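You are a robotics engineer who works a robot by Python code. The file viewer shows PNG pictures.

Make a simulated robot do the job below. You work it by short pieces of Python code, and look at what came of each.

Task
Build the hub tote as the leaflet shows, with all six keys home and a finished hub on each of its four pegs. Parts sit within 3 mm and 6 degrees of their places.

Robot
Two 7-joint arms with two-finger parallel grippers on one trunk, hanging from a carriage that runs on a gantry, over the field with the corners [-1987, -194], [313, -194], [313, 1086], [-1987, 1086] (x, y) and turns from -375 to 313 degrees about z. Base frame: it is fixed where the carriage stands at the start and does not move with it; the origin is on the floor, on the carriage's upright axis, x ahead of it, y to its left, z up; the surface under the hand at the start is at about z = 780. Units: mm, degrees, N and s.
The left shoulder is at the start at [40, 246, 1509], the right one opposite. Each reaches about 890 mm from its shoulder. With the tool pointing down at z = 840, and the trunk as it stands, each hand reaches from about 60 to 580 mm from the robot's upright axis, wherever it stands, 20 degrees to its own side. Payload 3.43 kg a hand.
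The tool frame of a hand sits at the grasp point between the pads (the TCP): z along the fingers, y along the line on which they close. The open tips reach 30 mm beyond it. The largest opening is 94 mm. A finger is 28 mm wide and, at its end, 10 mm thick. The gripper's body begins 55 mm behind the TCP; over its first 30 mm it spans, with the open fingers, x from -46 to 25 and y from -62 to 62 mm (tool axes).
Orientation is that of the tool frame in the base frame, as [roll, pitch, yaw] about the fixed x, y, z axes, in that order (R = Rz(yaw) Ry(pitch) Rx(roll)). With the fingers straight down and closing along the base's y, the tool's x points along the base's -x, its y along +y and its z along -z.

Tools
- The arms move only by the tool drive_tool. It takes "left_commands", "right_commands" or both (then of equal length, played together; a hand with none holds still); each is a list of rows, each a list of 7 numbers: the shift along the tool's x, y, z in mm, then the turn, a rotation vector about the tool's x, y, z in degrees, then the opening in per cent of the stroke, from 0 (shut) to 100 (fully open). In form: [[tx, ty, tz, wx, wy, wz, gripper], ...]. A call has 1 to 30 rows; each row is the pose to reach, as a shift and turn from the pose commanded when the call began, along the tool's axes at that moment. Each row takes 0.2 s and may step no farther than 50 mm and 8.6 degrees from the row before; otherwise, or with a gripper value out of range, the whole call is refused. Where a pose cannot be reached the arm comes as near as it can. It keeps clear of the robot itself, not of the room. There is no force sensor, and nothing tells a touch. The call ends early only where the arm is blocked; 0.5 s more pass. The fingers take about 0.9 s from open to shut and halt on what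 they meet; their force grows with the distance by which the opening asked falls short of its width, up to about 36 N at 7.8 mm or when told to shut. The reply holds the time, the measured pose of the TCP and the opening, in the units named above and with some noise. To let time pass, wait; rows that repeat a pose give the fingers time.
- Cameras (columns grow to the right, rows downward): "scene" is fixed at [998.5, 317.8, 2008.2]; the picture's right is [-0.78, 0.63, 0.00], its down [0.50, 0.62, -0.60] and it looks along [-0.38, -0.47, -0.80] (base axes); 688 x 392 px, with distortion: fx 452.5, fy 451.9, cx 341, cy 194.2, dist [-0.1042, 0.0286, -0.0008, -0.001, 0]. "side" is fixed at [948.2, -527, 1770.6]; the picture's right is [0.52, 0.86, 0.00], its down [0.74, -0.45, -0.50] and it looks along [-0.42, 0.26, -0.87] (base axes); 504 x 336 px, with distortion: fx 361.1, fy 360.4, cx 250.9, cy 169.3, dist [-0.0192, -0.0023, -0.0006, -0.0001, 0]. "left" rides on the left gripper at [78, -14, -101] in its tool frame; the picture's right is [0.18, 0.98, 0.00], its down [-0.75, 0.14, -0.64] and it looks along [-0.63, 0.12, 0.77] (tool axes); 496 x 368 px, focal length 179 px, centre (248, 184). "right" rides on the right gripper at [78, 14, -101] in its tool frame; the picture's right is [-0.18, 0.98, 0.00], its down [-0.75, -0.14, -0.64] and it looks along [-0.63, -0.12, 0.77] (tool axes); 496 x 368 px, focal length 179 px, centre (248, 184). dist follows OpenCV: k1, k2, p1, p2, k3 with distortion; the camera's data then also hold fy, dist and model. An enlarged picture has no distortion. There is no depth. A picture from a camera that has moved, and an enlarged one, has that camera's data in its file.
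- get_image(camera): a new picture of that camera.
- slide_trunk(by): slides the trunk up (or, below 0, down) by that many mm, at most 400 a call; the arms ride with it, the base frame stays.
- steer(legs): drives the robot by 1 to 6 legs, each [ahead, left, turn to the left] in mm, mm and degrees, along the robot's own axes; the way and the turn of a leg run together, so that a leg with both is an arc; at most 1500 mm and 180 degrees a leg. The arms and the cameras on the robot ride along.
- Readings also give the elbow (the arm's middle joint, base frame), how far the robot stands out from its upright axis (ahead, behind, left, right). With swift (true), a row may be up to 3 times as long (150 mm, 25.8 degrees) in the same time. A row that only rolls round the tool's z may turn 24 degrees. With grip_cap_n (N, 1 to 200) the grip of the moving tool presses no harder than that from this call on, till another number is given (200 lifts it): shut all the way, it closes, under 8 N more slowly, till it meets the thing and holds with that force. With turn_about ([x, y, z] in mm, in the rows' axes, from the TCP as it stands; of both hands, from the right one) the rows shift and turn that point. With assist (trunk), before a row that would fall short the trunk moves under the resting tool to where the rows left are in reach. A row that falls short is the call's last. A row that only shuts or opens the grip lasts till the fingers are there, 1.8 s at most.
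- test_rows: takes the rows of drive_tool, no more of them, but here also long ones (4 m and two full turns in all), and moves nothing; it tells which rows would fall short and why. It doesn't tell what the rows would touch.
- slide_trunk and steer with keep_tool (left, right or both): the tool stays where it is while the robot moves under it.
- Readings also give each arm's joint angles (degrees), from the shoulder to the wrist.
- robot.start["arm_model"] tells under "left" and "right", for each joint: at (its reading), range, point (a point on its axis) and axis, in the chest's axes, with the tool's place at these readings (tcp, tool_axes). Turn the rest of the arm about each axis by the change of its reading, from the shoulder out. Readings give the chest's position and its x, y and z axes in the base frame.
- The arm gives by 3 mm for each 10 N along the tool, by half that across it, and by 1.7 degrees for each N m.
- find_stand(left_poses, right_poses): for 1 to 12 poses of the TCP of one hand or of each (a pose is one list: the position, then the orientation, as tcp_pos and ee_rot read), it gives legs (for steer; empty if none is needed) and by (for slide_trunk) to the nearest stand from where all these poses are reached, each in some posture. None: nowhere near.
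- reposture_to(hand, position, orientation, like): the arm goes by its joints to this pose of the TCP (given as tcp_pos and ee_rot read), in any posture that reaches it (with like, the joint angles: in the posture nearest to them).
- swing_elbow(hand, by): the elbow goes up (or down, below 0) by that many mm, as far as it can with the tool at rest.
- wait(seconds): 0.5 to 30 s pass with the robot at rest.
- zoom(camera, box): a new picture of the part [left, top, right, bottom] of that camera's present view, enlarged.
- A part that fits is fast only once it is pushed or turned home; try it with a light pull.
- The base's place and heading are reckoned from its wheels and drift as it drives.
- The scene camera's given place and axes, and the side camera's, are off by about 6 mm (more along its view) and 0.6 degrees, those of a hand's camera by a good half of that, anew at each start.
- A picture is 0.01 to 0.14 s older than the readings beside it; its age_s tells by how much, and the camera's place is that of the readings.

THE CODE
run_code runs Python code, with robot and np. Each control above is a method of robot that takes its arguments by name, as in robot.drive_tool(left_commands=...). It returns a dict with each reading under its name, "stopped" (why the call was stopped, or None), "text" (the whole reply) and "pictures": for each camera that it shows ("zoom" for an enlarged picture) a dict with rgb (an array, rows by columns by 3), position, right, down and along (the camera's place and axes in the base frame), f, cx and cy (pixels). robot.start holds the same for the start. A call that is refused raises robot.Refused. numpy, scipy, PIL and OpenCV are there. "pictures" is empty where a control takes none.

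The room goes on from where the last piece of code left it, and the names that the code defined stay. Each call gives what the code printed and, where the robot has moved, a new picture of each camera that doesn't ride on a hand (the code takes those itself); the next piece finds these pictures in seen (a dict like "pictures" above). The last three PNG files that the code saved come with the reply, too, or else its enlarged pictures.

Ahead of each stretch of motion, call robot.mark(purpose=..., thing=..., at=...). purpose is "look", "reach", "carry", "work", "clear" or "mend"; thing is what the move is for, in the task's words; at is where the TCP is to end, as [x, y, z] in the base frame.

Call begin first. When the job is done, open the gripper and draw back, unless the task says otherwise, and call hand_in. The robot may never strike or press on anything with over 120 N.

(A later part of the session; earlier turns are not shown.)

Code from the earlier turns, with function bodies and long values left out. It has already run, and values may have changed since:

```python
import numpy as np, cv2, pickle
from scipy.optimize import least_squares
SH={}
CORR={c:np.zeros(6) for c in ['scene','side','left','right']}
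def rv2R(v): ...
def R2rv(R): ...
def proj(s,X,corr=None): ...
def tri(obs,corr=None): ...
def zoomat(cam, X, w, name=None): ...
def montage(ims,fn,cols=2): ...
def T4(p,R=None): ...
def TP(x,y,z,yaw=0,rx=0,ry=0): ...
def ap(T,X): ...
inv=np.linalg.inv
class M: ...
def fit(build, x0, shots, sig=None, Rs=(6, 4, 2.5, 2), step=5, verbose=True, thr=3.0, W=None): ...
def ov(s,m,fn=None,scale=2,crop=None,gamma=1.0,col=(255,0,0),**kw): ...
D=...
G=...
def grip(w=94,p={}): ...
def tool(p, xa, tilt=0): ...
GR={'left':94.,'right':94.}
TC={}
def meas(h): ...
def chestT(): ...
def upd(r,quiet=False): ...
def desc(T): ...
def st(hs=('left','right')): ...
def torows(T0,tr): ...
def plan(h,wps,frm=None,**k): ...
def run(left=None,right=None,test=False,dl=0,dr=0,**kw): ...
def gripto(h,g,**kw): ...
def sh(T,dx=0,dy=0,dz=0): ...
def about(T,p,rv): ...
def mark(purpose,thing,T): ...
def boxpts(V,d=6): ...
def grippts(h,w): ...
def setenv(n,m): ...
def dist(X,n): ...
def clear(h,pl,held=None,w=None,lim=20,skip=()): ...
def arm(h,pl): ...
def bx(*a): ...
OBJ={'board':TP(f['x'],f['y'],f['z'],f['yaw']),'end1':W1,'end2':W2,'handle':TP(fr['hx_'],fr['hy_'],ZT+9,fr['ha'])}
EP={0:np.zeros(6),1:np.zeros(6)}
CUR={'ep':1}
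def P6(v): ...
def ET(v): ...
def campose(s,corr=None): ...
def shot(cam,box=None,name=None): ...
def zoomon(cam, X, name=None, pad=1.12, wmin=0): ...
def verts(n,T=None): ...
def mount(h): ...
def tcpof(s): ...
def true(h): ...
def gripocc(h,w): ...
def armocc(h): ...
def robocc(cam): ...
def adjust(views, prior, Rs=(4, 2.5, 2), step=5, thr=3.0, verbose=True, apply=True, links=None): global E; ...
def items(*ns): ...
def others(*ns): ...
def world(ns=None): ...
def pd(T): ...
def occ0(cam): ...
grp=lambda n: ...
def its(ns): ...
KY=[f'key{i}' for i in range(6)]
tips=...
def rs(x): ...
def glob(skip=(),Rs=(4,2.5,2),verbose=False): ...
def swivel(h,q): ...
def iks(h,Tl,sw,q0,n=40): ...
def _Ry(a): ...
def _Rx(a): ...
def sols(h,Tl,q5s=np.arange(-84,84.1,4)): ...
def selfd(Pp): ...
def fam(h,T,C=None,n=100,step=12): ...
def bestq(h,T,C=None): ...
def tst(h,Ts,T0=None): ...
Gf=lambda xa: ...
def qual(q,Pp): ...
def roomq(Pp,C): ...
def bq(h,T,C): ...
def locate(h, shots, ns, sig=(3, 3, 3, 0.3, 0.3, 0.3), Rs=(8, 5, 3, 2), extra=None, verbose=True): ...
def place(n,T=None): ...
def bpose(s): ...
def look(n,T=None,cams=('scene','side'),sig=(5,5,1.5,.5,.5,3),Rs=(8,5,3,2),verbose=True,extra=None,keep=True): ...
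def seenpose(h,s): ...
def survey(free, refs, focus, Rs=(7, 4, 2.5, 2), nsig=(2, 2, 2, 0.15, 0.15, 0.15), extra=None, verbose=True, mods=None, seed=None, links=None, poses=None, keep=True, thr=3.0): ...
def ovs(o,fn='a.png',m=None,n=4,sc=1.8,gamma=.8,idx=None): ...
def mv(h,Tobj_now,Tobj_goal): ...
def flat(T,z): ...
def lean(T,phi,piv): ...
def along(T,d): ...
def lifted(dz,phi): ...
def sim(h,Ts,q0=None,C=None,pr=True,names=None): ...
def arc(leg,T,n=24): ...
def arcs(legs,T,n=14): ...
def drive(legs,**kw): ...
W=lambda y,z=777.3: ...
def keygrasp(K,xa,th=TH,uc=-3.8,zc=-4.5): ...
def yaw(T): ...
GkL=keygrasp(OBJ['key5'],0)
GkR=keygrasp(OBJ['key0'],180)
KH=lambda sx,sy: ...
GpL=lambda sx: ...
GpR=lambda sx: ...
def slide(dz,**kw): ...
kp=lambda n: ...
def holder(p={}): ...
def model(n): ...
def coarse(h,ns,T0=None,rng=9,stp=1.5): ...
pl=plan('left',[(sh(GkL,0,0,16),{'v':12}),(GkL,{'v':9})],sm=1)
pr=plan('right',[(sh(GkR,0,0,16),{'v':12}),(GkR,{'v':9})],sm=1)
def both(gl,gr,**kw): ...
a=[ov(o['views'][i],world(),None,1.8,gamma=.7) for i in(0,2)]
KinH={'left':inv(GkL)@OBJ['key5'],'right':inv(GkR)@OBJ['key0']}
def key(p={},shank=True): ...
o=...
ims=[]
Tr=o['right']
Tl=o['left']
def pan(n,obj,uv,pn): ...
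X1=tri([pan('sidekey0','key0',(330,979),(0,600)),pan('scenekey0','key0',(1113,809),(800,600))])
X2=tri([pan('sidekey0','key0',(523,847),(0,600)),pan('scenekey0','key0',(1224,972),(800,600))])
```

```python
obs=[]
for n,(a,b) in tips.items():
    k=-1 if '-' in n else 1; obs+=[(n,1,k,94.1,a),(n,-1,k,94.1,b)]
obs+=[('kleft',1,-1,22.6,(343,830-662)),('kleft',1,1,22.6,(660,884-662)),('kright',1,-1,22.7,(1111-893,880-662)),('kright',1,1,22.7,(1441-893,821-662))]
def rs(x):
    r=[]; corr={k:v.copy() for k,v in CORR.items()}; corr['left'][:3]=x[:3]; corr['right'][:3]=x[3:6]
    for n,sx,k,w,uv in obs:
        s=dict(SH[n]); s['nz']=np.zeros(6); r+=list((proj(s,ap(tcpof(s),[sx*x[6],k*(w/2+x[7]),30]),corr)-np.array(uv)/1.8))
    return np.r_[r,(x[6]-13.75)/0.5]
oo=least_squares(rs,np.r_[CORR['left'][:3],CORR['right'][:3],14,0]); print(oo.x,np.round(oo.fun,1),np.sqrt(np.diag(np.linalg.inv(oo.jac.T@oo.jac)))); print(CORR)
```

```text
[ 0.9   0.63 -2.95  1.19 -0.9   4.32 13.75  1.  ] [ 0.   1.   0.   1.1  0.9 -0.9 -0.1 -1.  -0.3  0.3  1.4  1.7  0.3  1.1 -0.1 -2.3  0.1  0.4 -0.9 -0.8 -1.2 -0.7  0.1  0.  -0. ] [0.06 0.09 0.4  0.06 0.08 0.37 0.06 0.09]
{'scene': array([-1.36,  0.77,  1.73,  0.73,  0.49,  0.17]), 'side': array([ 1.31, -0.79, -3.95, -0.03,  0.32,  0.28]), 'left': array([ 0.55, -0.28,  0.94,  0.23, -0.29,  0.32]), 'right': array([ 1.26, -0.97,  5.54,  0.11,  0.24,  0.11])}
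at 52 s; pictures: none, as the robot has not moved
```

```python
CORR['left'][:3]=oo.x[:3]; CORR['right'][:3]=oo.x[3:6]
sd={h:coarse(h,KY[1:5]+['holder','peg0','peg1'],rng=6) for h in TC}
o=survey({},KY[1:5]+['holder','peg0','peg1'],{'left':[None,ap(OBJ['holder'],[[-52,140,0],[52,140,0],[-52,0,0],[52,0,0]])],'right':[None,ap(OBJ['holder'],[[-52,-140,0],[52,-140,0],[-52,0,0],[52,0,0]])]},nsig=(1.5,1.5,1.5,.2,.2,.3),Rs=(4,3,2.5,2),seed=sd,verbose=False)
TC.update(left=o['left'],right=o['right'])
def atcam(h,s,T):
    Tc=inv(ET(EP[CUR['ep']]))@T@mount(h); s['pos'],s['R']=Tc[:3,3],Tc[:3,:3]; s['nz']=np.zeros(6); s.pop('nid',None); return s
def gripocc(h,w):
    m=M()
    for s in(1,-1): m.box(-14.3,14.3,s*(w/2+.6),s*(w/2+11.5),3,31,False); m.box(-15,15,s*(w/2-2.2),s*(w/2+15),-45,5,False) if False else None; m.box(-15,15,s*(w/2+.6),s*(w/2+15),-45,6,False); m.box(-17,17,s*w/2,s*(w/2+17),-68,-42,False)
    for s in(1,-1):
        for a in(1,-1): m.box(a*10,a*15,s*(w/2-2),s*(w/2+2),-45,5,False)
    m.box(-25,25,-50,50,-106,-53.5,False); m.box(-47,-20,-17,17,-100,-57,False); m.cyl([0,0],39,-140,-105,False); m.cyl([0,0],52,-235,-145,False); return m
HK={'left':'key5','right':'key0'}; shots=[]
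for h,n in HK.items():
    K=sh(OBJ[n],0,0,-1.3); s=atcam(h,zoomon(h,verts(n),'k'+h,pad=1.3),TC[h]); s['h']=h; shots.append(s)
for c in('side','scene'): SH[c+'key0']['h']='right'; shots.append(SH[c+'key0'])
def kb(p,s):
    h=s['h']; c=h[0]; K=TP(p[c+'x'],p[c+'y'],p[c+'z'],p[c+'a'],p[c+'rx'],p[c+'ry']); return key(p).tf(K)+gripocc(h,22.6).tf(TC[h])
x0={k:D[k] for k in 'Kw Kh Ks Kst KL Kc Kci'.split()}; sg={k:1 for k in x0}; sg.update(Kw=.1,Kh=.2,Kst=.2)
for h,n in HK.items():
    c=h[0]; p=OBJ[n][:3,3]+([0,0.7,-2] if h=='left' else [0.6,0.2,-1]); x0.update({c+'x':p[0],c+'y':p[1],c+'z':p[2],c+'a':0,c+'rx':0,c+'ry':0}); sg.update({c+'x':1,c+'y':1,c+'z':1,c+'a':.3,c+'rx':.5,c+'ry':1})
fkk=fit(kb,x0,shots,sig=sg,Rs=(6,4,2.5,2),step=3)
ims=[ov(s,kb(fkk,s),None,1.8,gamma=.55) for s in shots[:2]]
for s in shots[2:]: u=proj(s,ap(OBJ['key0'],[0,0,-15])); ims.append(ov(s,kb(fkk,s),None,4,crop=(u[0]-100,u[1]-75,u[0]+100,u[1]+75),gamma=.6))
montage(ims,'a.png')
```

```text
left coarse (np.float64(13.596034939987641), array([-3.,  0., -3.]))
right coarse (np.float64(13.178084612557013), array([0. , 0. , 1.5]))
left seen p=[ 807.67 -150.87  882.13] xa=0.07 tilt=21.76 side=-0.05 minus commanded [-2.08  0.62 -2.89] [0.05 0.26 0.07]
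right seen p=[ 770.39 -381.8   884.35] xa=179.92 tilt=21.36 side=0.29 minus commanded [ 1.34  0.02 -0.67] [ 0.31  0.14 -0.08]
n [262, 222, 53, 43] med|r| 0.18 Kw=11.78(0.04) Kh=15.12(0.04) Ks=3.97(0.02) Kst=3.92(0.13) KL=19.56(0.20) Kc=4.33(0.18) Kci=1.53(0.10) lx=789.92(0.31) ly=-150.82(0.07) lz=864.64(0.20) la=-0.07(0.19) lrx=0.05(0.13) lry=-1.03(0.26) rx=788.11(0.07) ry=-381.60(0.05) rz=866.54(0.05) ra=-0.23(0.18) rrx=-0.59(0.13) rry=0.85(0.32)
at 52 s; pictures: a.png
```

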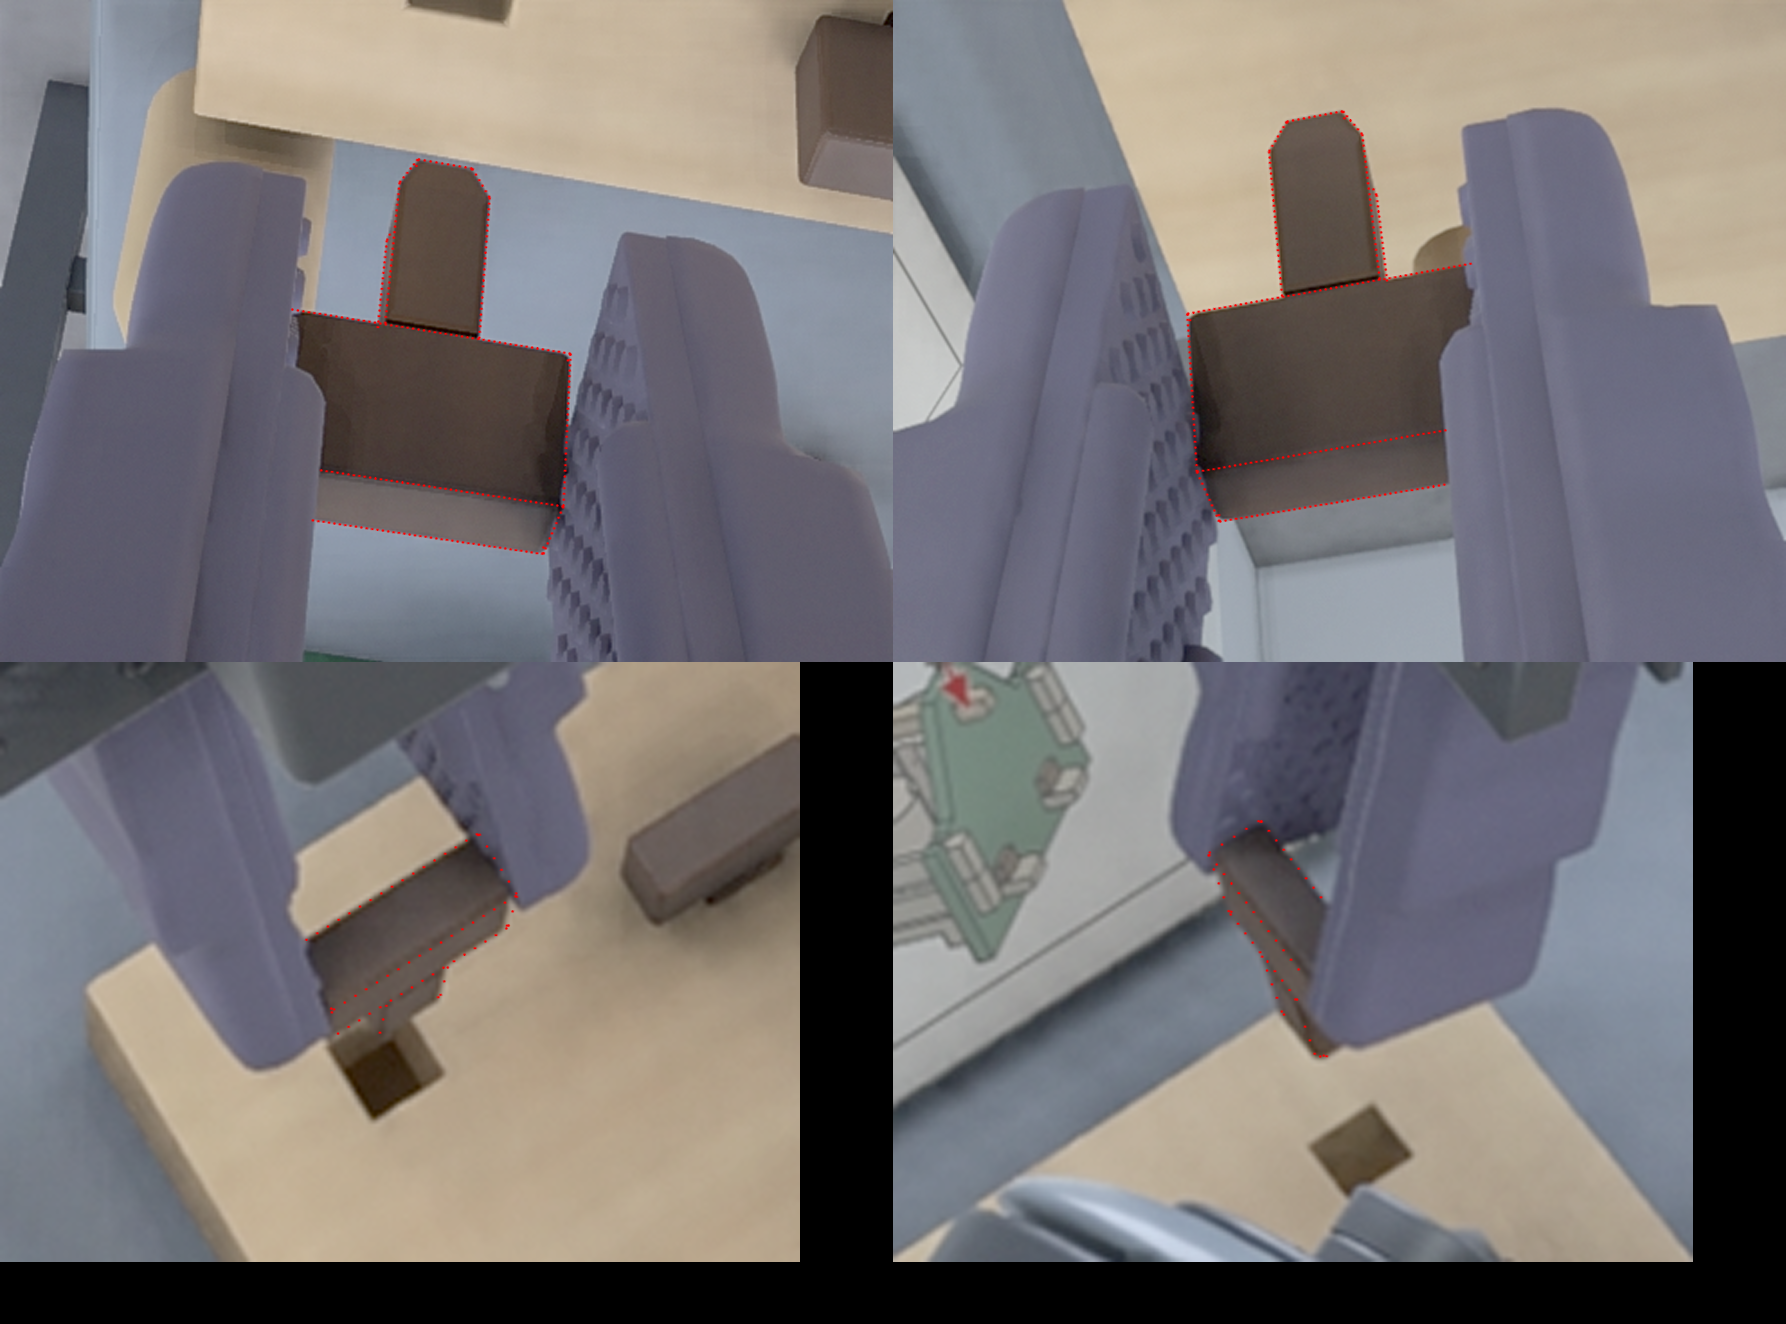

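```python
D.update(Kw=11.8,Kh=15.2,Ks=3.97,Kst=3.95,KL=19.7,Kc=4.3,Kci=1.53); KLEN=34.9
for h,n in HK.items():
    c=h[0]; K=TP(fkk[c+'x'],fkk[c+'y'],fkk[c+'z'],fkk[c+'a'],fkk[c+'rx']*.5,fkk[c+'ry']*.5)
    if h=='right': K=K@TP(0,0,0,180)
    OBJ[n]=K; KinH[h]=inv(TC[h])@K
o=survey({'board':(1,1,.5,.2,.2,.5),'end1':(1,1,.5,.5,.5,.5),'end2':(1,1,.5,.5,.5,.5)},['rail0','peg1','peg2'],{'side':[verts('end1'),verts('end2')],'scene':[verts('end1'),verts('end2')]},verbose=False,Rs=(3,2))
def hole(sx,sy): return flat(OBJ['board'],OBJ['board'][2,3])@TP(sx*50,sy*129.45,0.1,90*sy)   # x points away from the end
def keyat(Hh,dz,du=0,lean=2.0): return Hh@T4([du,0,dz],rv2R([0,lean,0]))@T4([0,0,KLEN])   # tip dz above the hole's rim
HO={'left':(-1,1),'right':(1,-1)}
Tg={h:keyat(hole(*HO[h]),7,3)@inv(KinH[h]) for h in TC}; print({h:desc(T) for h,T in Tg.items()})
pl=plan('left',[(sh(TC['left'],-30,-8,22),{'v':25}),(sh(Tg['left'],35,0,30),{'v':30}),(Tg['left'],{'v':14})])
pr=plan('right',[(tool([730,-405,912],180,22),{'v':35}),tool([345,-410,912],180,22),(sh(Tg['right'],-22,-40,35),{'v':32}),(Tg['right'],{'v':16})])
for h,p in(('left',pl),('right',pr)): clear(h,p,w=23,held=key().tf(KinH[h]),skip=[HK[h]],lim=25)
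run(pl,pr,test=True)
```

```text
board [ 476.6  -244.73  810.88] yaw=-90.48 up=[0.02 0.02]
end1 [ 359.23 -244.36  776.81] yaw=89.51 up=[0.02 0.01]
end2 [ 593.95 -245.12  777.06] yaw=89.50 up=[0.03 0.01]
{'left': 'p=[ 629.18 -196.03  869.55] xa=-0.34 tilt=24.28 side=-0.03', 'right': 'p=[ 324.06 -293.82  869.89] xa=179.70 tilt=23.78 side=0.55'}
left 11 rows; near: {'held-peg3': (20.7, 1), 'finger-end2': (3.5, 10), 'held-board': (6.9, 10), 'held-end2': (4.3, 10), 'body-end2': (9.6, 10)}
right 20 rows; near: {'finger-end2': (22.4, 4), 'finger-end1': (3.6, 13), 'held-end1': (4.3, 19), 'body-end1': (9.1, 19), 'held-board': (6.7, 19)}
test 20 rows: every row is in reach
at 52 s; pictures: scene, side, 360_zoom.png, 361_zoom.png, 362_zoom.png
```

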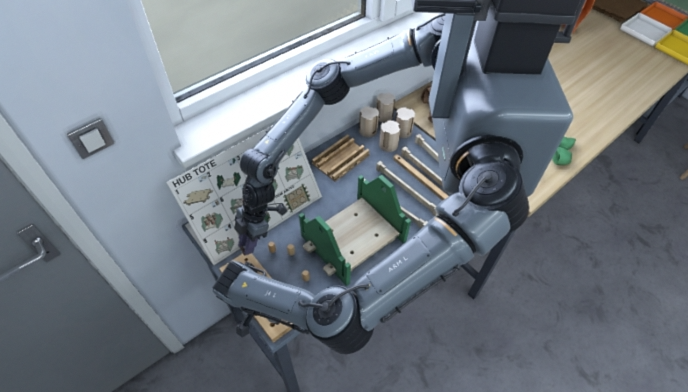

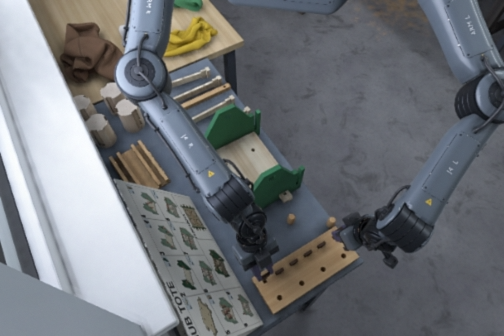

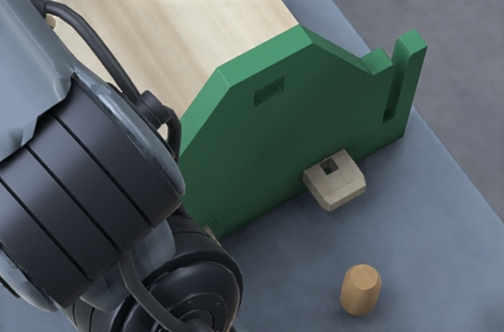

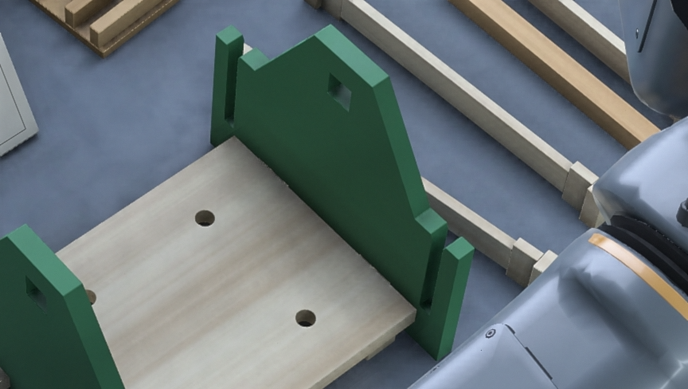

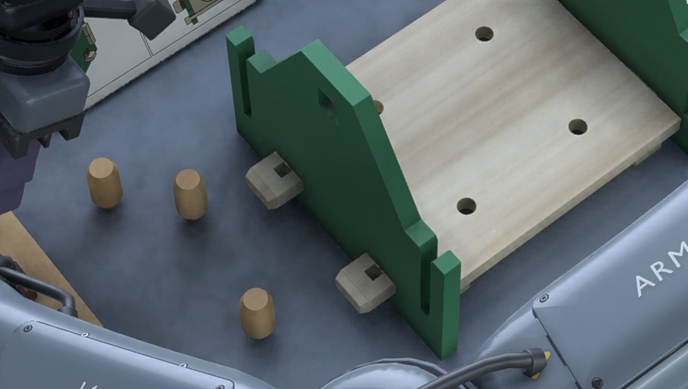

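```python
Tg={h:keyat(hole(*HO[h]),7,4.5)@inv(KinH[h]) for h in TC}
pl=plan('left',[(sh(TC['left'],-30,-8,22),{'v':25}),(sh(Tg['left'],35,0,30),{'v':30}),(Tg['left'],{'v':14})])
pr=plan('right',[(tool([730,-405,912],180,22),{'v':35}),tool([300,-415,912],180,22),(sh(Tg['right'],-24,-30,30),{'v':32}),(Tg['right'],{'v':16})])
clear('right',pr,w=23,held=key().tf(KinH['right']),skip=['key0'],lim=25)
mark('carry','keys to the tenons',Tg['right'])
run(pl,pr,dl=8); st()
for h,n in HK.items(): OBJ[n]=TC[h]@KinH[h]
def keysurvey(hs,Hs,refs,seed=None,show_=True,rng=6):
    sd={h:coarse(h,refs[h],rng=rng) for h in hs} if seed is None else seed
    for h in hs: OBJ[HK[h]]=sd[h]@KinH[h]
    o=survey({},sorted({r for h in hs for r in refs[h]}),{h:[None,ap(Hs[h],[[x,y,z] for x in(-6,25) for y in(-22,22) for z in(-14,42)])] for h in hs},nsig=(1.5,1.5,1.5,.2,.2,.3),Rs=(4,3,2.5,2),seed=sd,verbose=False)
    for h in hs:
        OBJ[HK[h]]=o[h]@KinH[h]; d=inv(Hs[h])@OBJ[HK[h]]; print(h,'key tip in hole frame',ap(d,[0,0,-KLEN]),'top',d[:3,3],'rot',R2rv(d[:3,:3]))
    if show_: ovs(o,gamma=.65)
    return o
o=keysurvey(['left','right'],{h:hole(*HO[h]) for h in TC},{'left':['board','end2','peg2'],'right':['board','end1','rail0','rail1']})
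```

```text
right 20 rows; near: {'finger-end2': (23.6, 4), 'finger-end1': (5.2, 19), 'held-end1': (5.8, 19), 'body-end1': (10.6, 19), 'held-board': (6.7, 19), 'held-rail0': (22.9, 17)}
left p=[ 626.76 -195.51  870.7 ] xa=-0.15 tilt=24.10 side=-0.08 w 22.6 q [56.9, 29.0, -93.2, 87.2, -66.4, -3.4, 3.4]
right p=[ 318.75 -292.29  870.4 ] xa=179.60 tilt=23.80 side=0.42 w 22.7 q [39.3, 62.8, -122.8, 128.6, 18.0, -47.5, 50.8]
t 56.7 chest [304.0, -33.8, 1395.8] base [304.0, -34.8, -40.4]
left coarse (np.float64(12.294175593610595), array([-1.5,  0. , -1.5]))
right coarse (np.float64(12.59774143065288), array([-3. ,  0. , -1.5]))
left seen p=[ 628.71 -196.05  868.44] xa=-0.22 tilt=24.13 side=-0.12 minus commanded [-1.97 -0.01 -1.11] [ 0.1  -0.15  0.11]
right seen p=[ 320.17 -292.92  868.6 ] xa=179.65 tilt=23.19 side=0.39 minus commanded [-2.39  0.88 -1.3 ] [-0.17  0.6  -0.05]
left key tip in hole frame [2.67 0.02 5.84] top [ 3.8  -0.04 40.73] rot [0.1  1.85 0.12]
right key tip in hole frame [ 7.44 -0.68  5.5 ] top [ 8.3  -0.79 40.39] rot [ 0.18  1.4  -0.04]
at 57 s; pictures: scene, side, a.png
```

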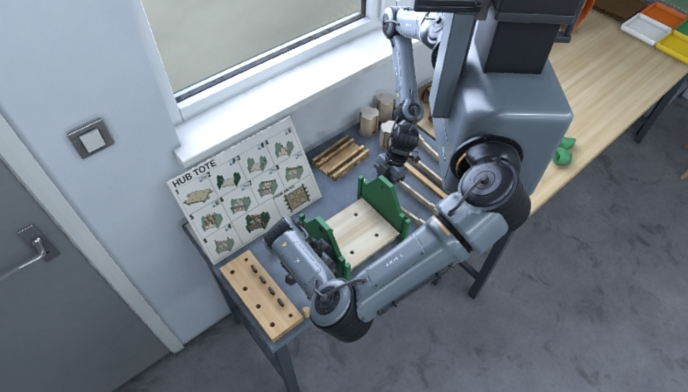

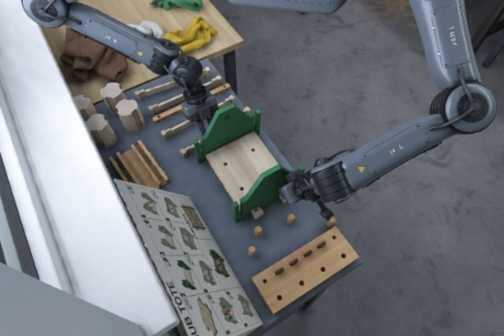

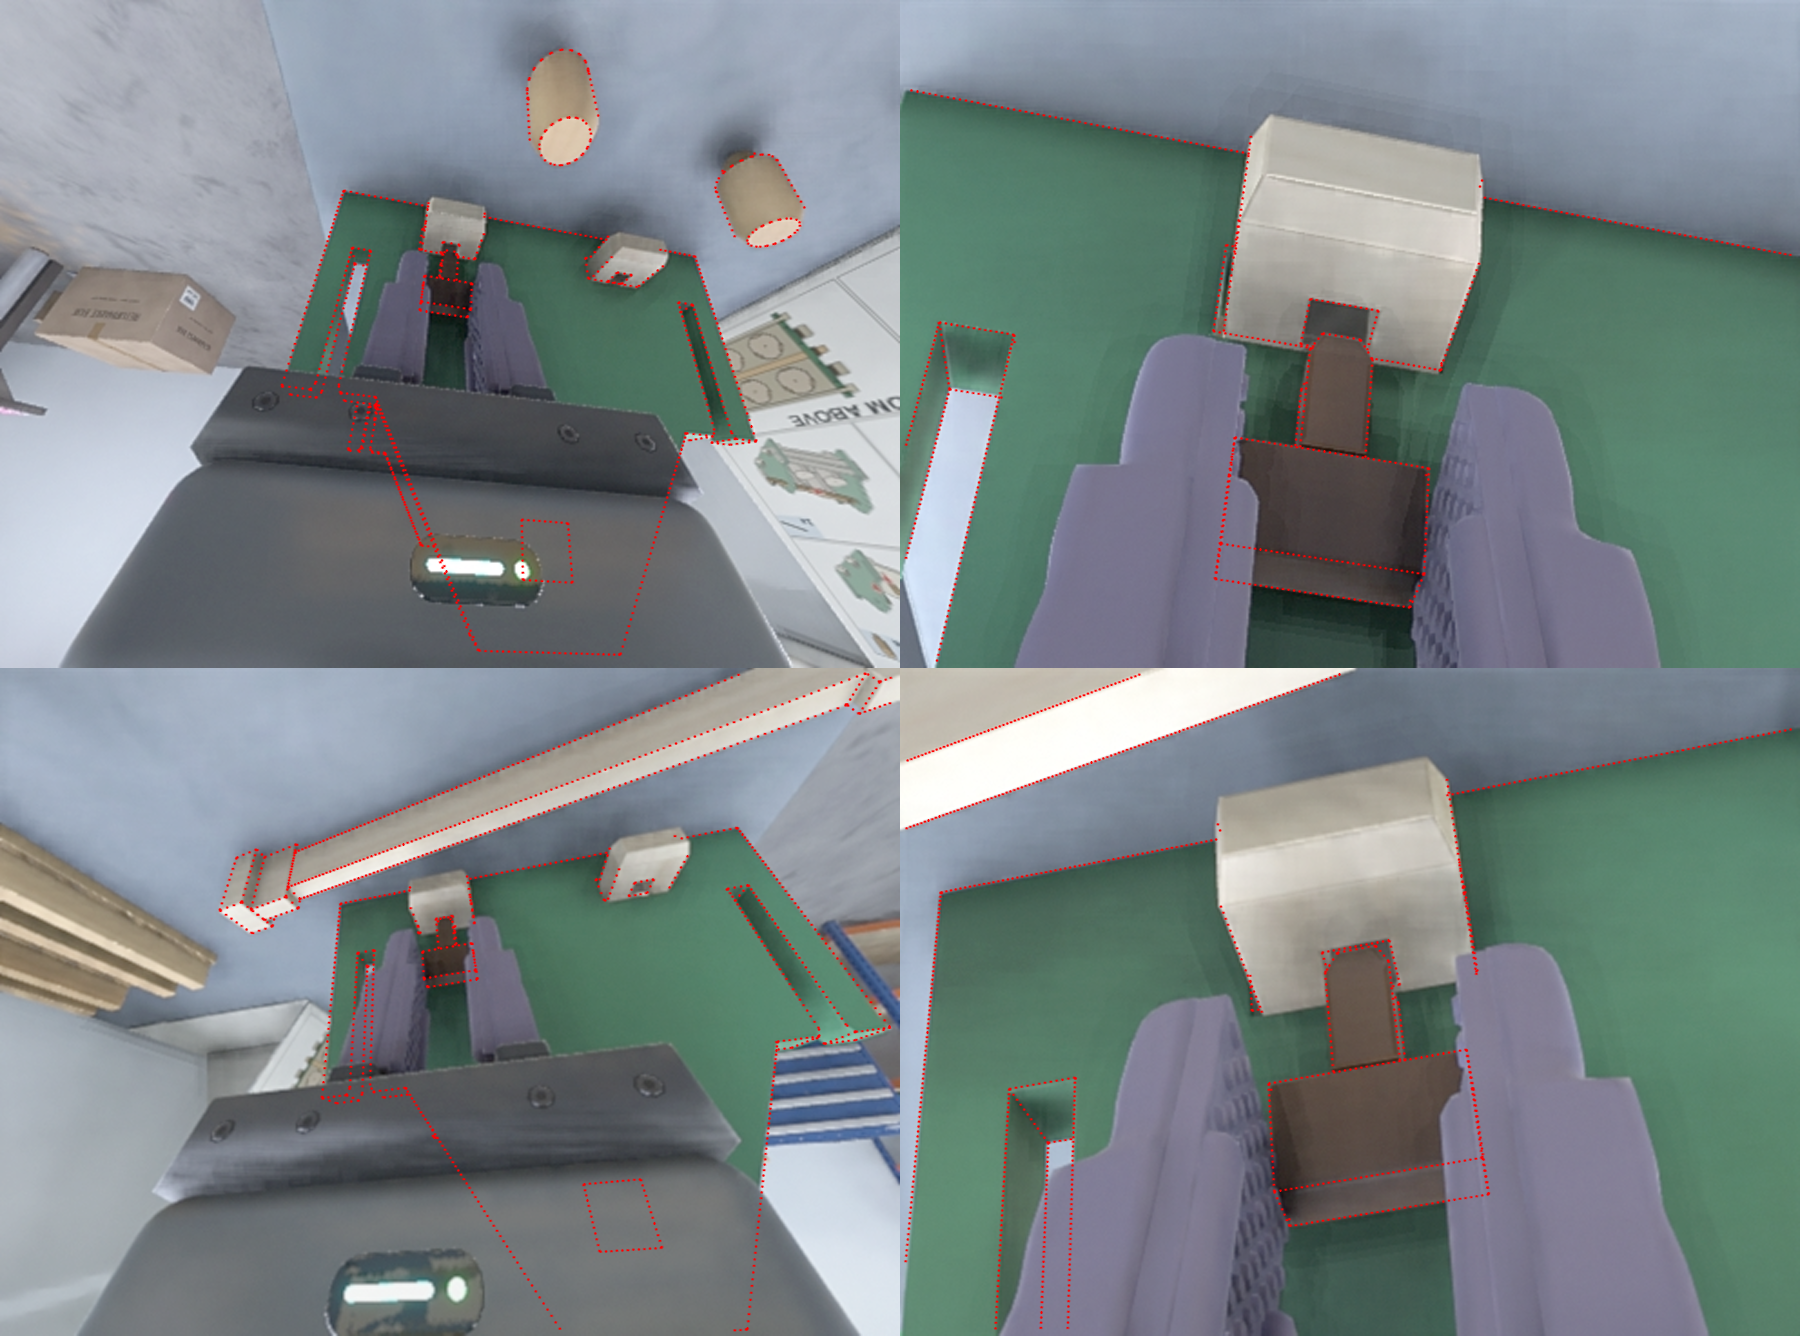

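```python
TC.update(left=o['left'],right=o['right']); Hs={h:hole(*HO[h]) for h in TC}
def kpath(h,steps): return plan(h,[(keyat(Hs[h],dz,du)@inv(KinH[h]),op) for dz,du,op in steps],sm=1)
stp=[(4,0.3,{'n':2}),(2,0.1,{'n':1}),(-10,0.0,{'v':5})]
mark('work','put the keys into the tenons',keyat(Hs['right'],-19)@inv(KinH['right']))
run(kpath('left',stp),kpath('right',stp)); st()
REF={'left':['board','end2','peg2'],'right':['board','end1','rail0','rail1']}
o=keysurvey(['left','right'],Hs,REF,seed=TC)
```

```text
left p=[ 625.26 -196.41  856.1 ] xa=-0.29 tilt=24.10 side=-0.17 w 22.6 q [55.8, 27.7, -94.0, 84.4, -65.1, -3.6, 1.8]
right p=[ 326.15 -293.29  853.9 ] xa=179.74 tilt=24.50 side=0.50 w 22.7 q [38.3, 60.5, -121.9, 125.2, 18.2, -46.1, 51.8]
t 58.5 chest [304.0, -33.8, 1395.8] base [304.0, -34.8, -40.4]
left seen p=[ 626.41 -196.62  852.97] xa=-0.29 tilt=24.06 side=-0.21 minus commanded [ 0.23 -0.62  0.42] [ 0.19 -0.22  0.04]
right seen p=[ 327.3  -293.46  852.74] xa=179.66 tilt=23.69 side=0.48 minus commanded [ 0.23  0.38 -0.15] [-0.08  0.09 -0.03]
left key tip in hole frame [ 0.44 -0.46 -9.66] top [ 1.52 -0.58 25.23] rot [0.2  1.78 0.05]
right key tip in hole frame [ -0.15  -0.31 -10.18] top [ 1.01 -0.35 24.7 ] rot [ 0.08  1.91 -0.03]
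at 58 s; pictures: scene, side, a.png
```

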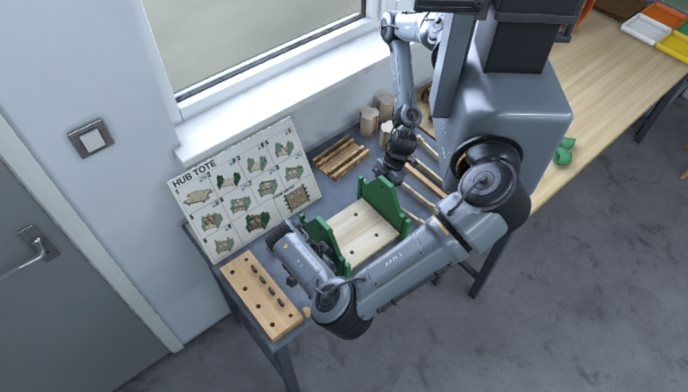

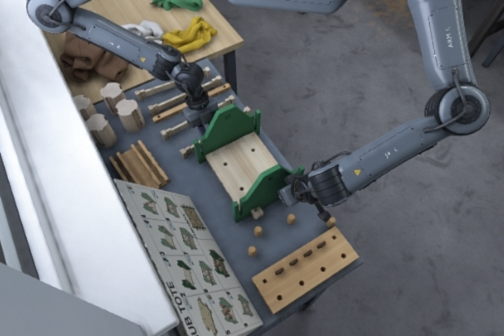

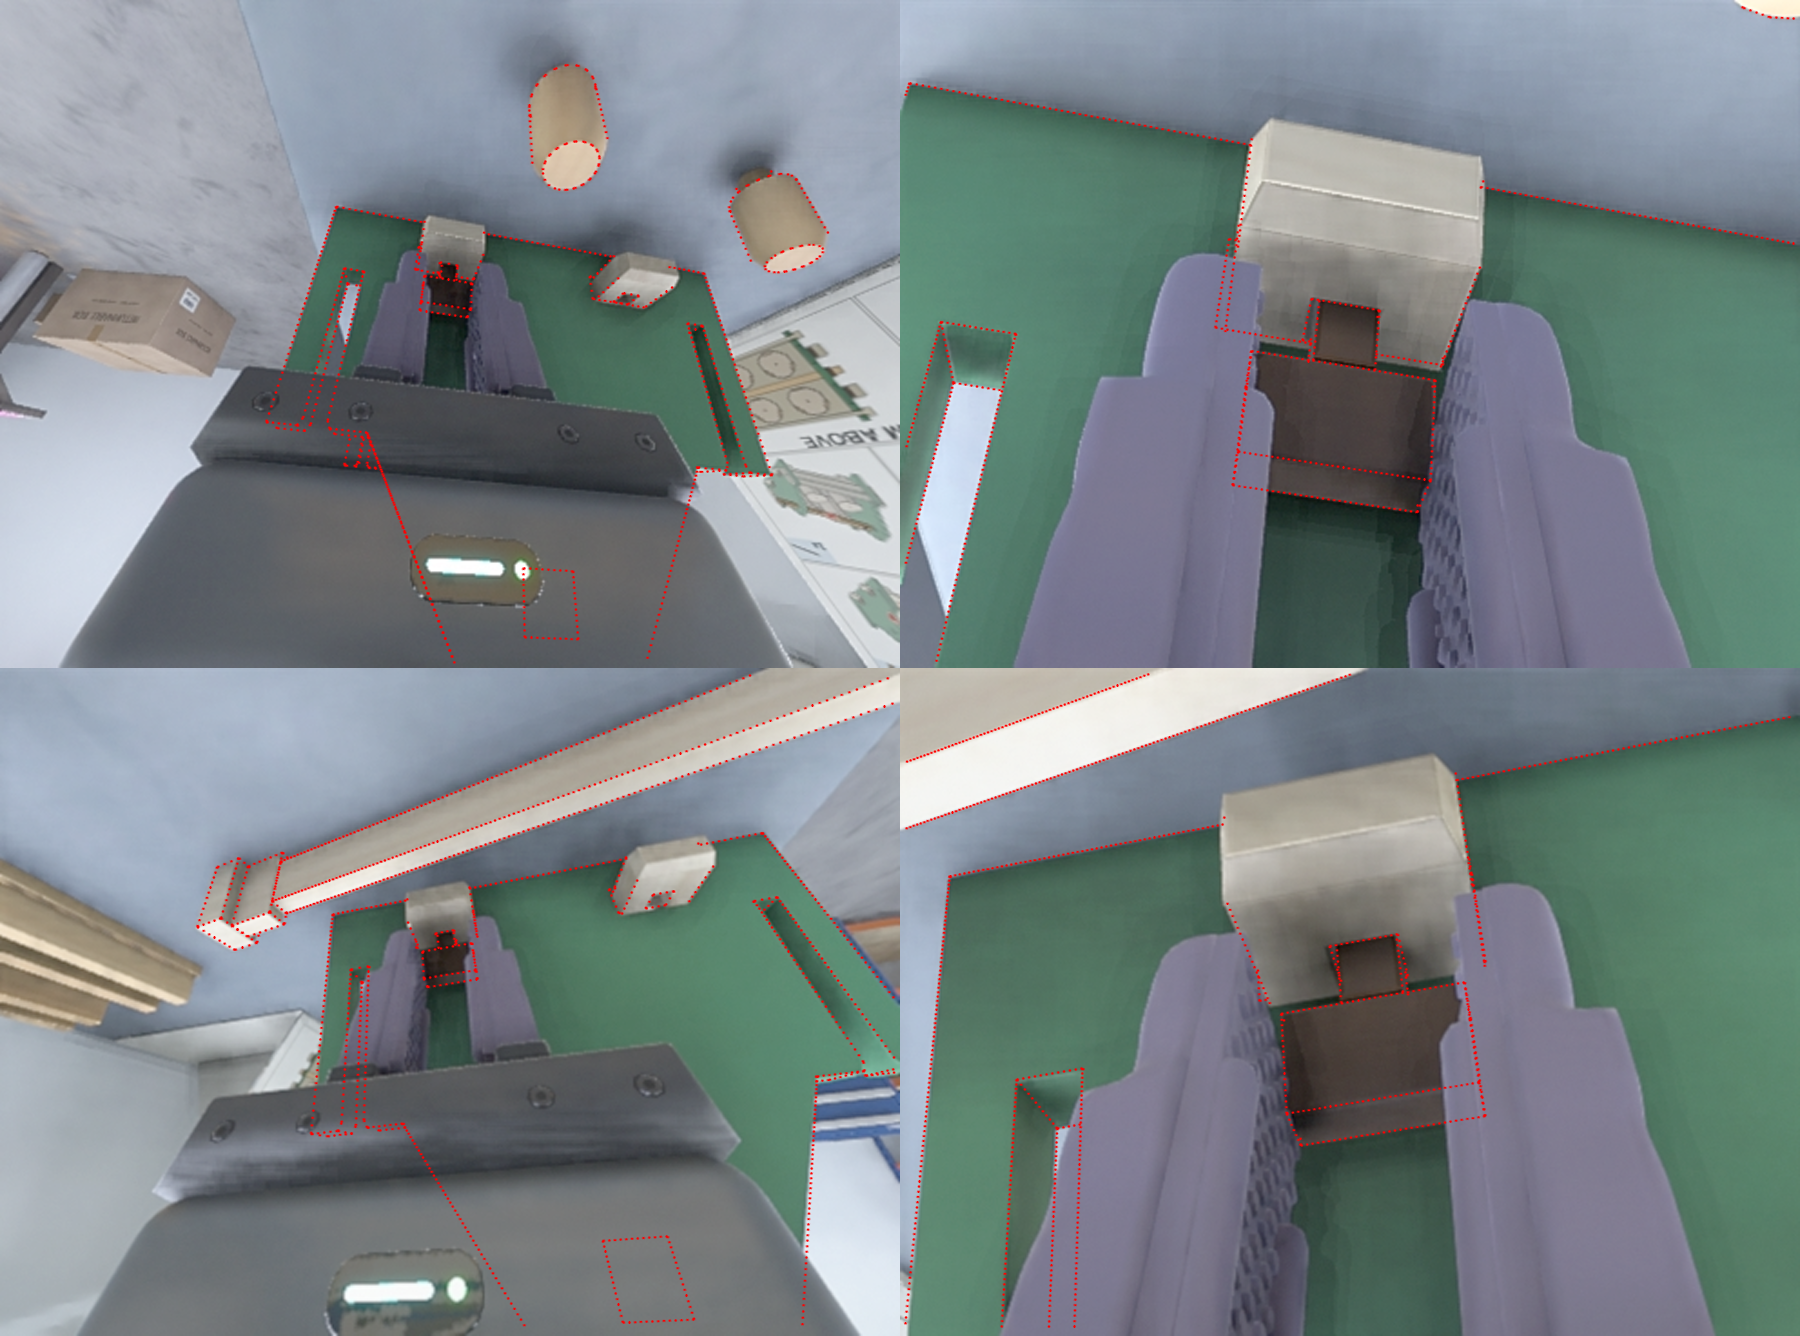

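```python
import os
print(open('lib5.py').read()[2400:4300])
st()
o=keysurvey(['left','right'],Hs,REF,seed=TC)
print(desc(TC['left']),desc(TC['right']),GR)
```

```text
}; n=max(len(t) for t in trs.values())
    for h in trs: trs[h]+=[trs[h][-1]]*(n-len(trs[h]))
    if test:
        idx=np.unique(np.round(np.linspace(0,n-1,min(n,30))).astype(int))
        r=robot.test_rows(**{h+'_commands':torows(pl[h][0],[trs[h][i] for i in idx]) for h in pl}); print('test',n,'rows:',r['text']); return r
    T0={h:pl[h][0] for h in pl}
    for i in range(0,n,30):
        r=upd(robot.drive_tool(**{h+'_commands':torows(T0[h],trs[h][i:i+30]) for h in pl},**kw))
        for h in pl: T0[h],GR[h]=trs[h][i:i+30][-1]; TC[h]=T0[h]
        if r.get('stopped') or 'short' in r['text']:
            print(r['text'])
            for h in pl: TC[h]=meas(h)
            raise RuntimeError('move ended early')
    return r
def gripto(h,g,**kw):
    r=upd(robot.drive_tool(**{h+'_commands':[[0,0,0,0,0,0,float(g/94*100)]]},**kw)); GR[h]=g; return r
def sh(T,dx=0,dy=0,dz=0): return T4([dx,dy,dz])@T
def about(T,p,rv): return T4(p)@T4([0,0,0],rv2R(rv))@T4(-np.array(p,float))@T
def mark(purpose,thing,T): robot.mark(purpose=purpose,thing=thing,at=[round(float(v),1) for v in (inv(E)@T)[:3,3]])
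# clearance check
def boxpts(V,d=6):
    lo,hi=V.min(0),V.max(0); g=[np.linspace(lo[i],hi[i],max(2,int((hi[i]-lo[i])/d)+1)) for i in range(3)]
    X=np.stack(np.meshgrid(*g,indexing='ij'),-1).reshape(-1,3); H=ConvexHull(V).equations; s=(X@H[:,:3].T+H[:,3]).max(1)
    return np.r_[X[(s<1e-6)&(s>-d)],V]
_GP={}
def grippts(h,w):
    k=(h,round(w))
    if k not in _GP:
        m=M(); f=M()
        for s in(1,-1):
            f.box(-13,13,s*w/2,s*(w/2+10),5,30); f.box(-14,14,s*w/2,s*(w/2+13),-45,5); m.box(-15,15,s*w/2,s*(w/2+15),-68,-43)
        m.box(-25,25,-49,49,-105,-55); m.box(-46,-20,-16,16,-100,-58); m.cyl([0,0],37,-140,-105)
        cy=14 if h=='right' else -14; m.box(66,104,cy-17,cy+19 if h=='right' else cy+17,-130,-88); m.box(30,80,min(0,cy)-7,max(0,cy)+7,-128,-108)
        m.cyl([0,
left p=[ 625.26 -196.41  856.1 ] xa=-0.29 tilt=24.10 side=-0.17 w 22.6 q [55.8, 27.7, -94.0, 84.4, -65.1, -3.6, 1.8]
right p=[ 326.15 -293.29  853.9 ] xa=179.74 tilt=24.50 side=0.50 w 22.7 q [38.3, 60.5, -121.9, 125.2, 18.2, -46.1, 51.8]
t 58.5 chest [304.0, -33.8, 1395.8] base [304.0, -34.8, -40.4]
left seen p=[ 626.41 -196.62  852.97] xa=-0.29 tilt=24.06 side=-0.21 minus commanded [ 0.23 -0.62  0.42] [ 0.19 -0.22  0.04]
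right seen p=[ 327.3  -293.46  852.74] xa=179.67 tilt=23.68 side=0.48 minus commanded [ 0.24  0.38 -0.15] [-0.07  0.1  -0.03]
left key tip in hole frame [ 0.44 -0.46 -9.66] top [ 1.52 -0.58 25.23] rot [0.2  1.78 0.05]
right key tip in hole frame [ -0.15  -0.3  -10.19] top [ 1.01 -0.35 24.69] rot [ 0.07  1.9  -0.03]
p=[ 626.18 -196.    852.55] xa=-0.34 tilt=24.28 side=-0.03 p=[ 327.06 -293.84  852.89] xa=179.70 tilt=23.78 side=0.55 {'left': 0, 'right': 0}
at 58 s; pictures: a.png
```

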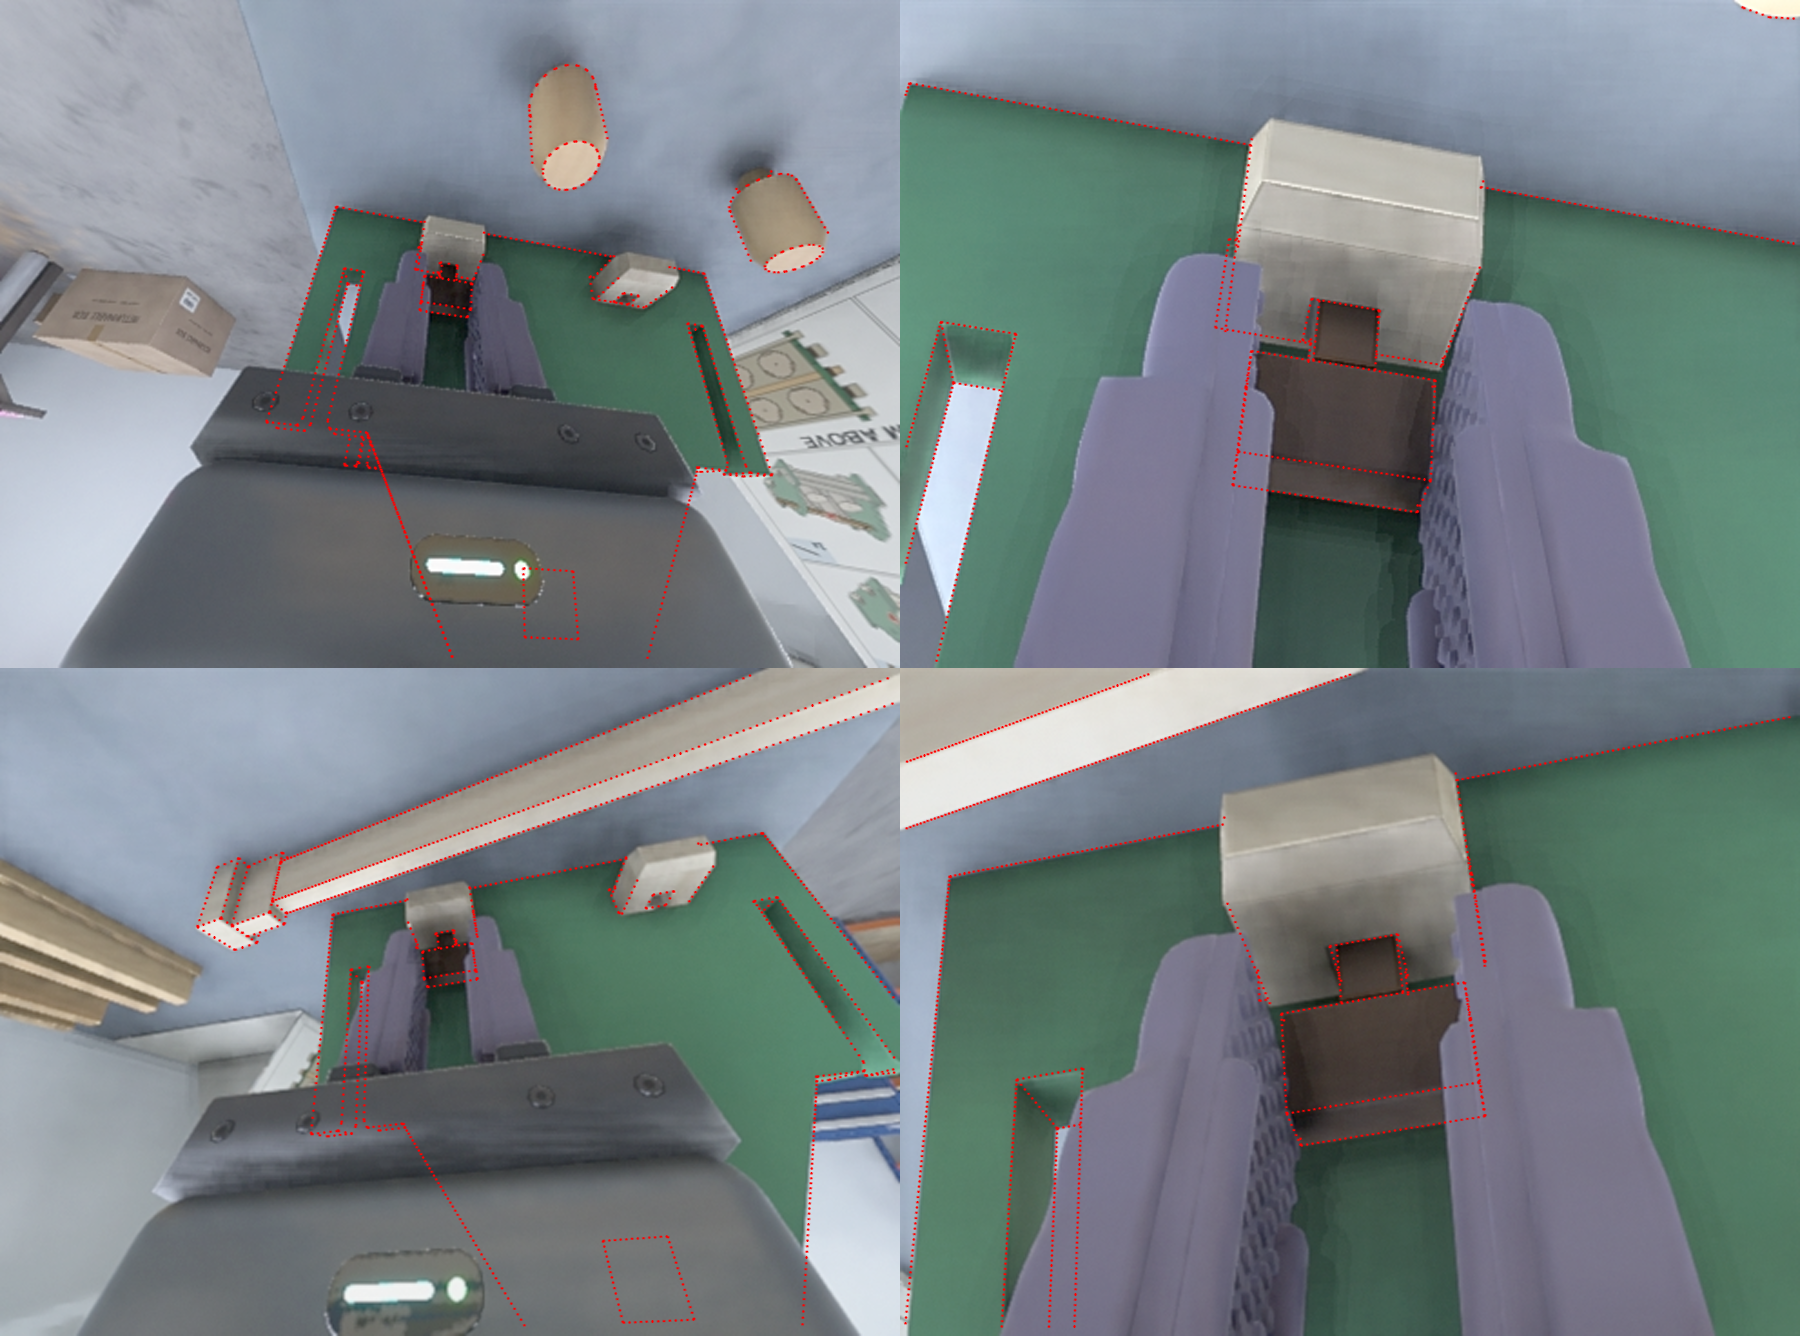

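```python
stp=[(-22.5,0,{'v':5})]
pl,pr_=kpath('left',stp),kpath('right',stp)
mark('work','keys: press home in the tenons',pl[1][-1][0])
run(pl,pr_); st()
o=keysurvey(['left','right'],Hs,REF,seed={h:sh(TC[h],0,0,2.5) for h in TC})
```

```text
left p=[ 625.06 -196.51  846.7 ] xa=-0.29 tilt=24.50 side=-0.17 w 22.6 q [55.1, 27.1, -94.4, 82.4, -64.2, -3.0, 0.3]
right p=[ 325.15 -293.99  845.8 ] xa=179.59 tilt=24.60 side=0.58 w 22.7 q [37.6, 59.6, -121.7, 123.4, 18.5, -45.2, 52.0]
t 59.4 chest [303.7, -34.0, 1396.3] base [304.0, -34.8, -40.4]
left seen p=[ 626.67 -196.54  843.79] xa=-0.33 tilt=24.50 side=-0.17 minus commanded [ 0.49 -0.54  3.75] [0.15 0.22 0.01]
right seen p=[ 327.37 -293.94  844.34] xa=179.74 tilt=23.70 side=0.63 minus commanded [ 0.3  -0.1   3.95] [0.09 0.08 0.04]
left key tip in hole frame [  0.3   -0.41 -18.68] top [ 1.65 -0.5  16.2 ] rot [0.15 2.22 0.01]
right key tip in hole frame [ -0.23   0.   -18.58] top [ 0.94  0.06 16.3 ] rot [-0.09  1.92  0.04]
at 59 s; pictures: scene, side, a.png
```

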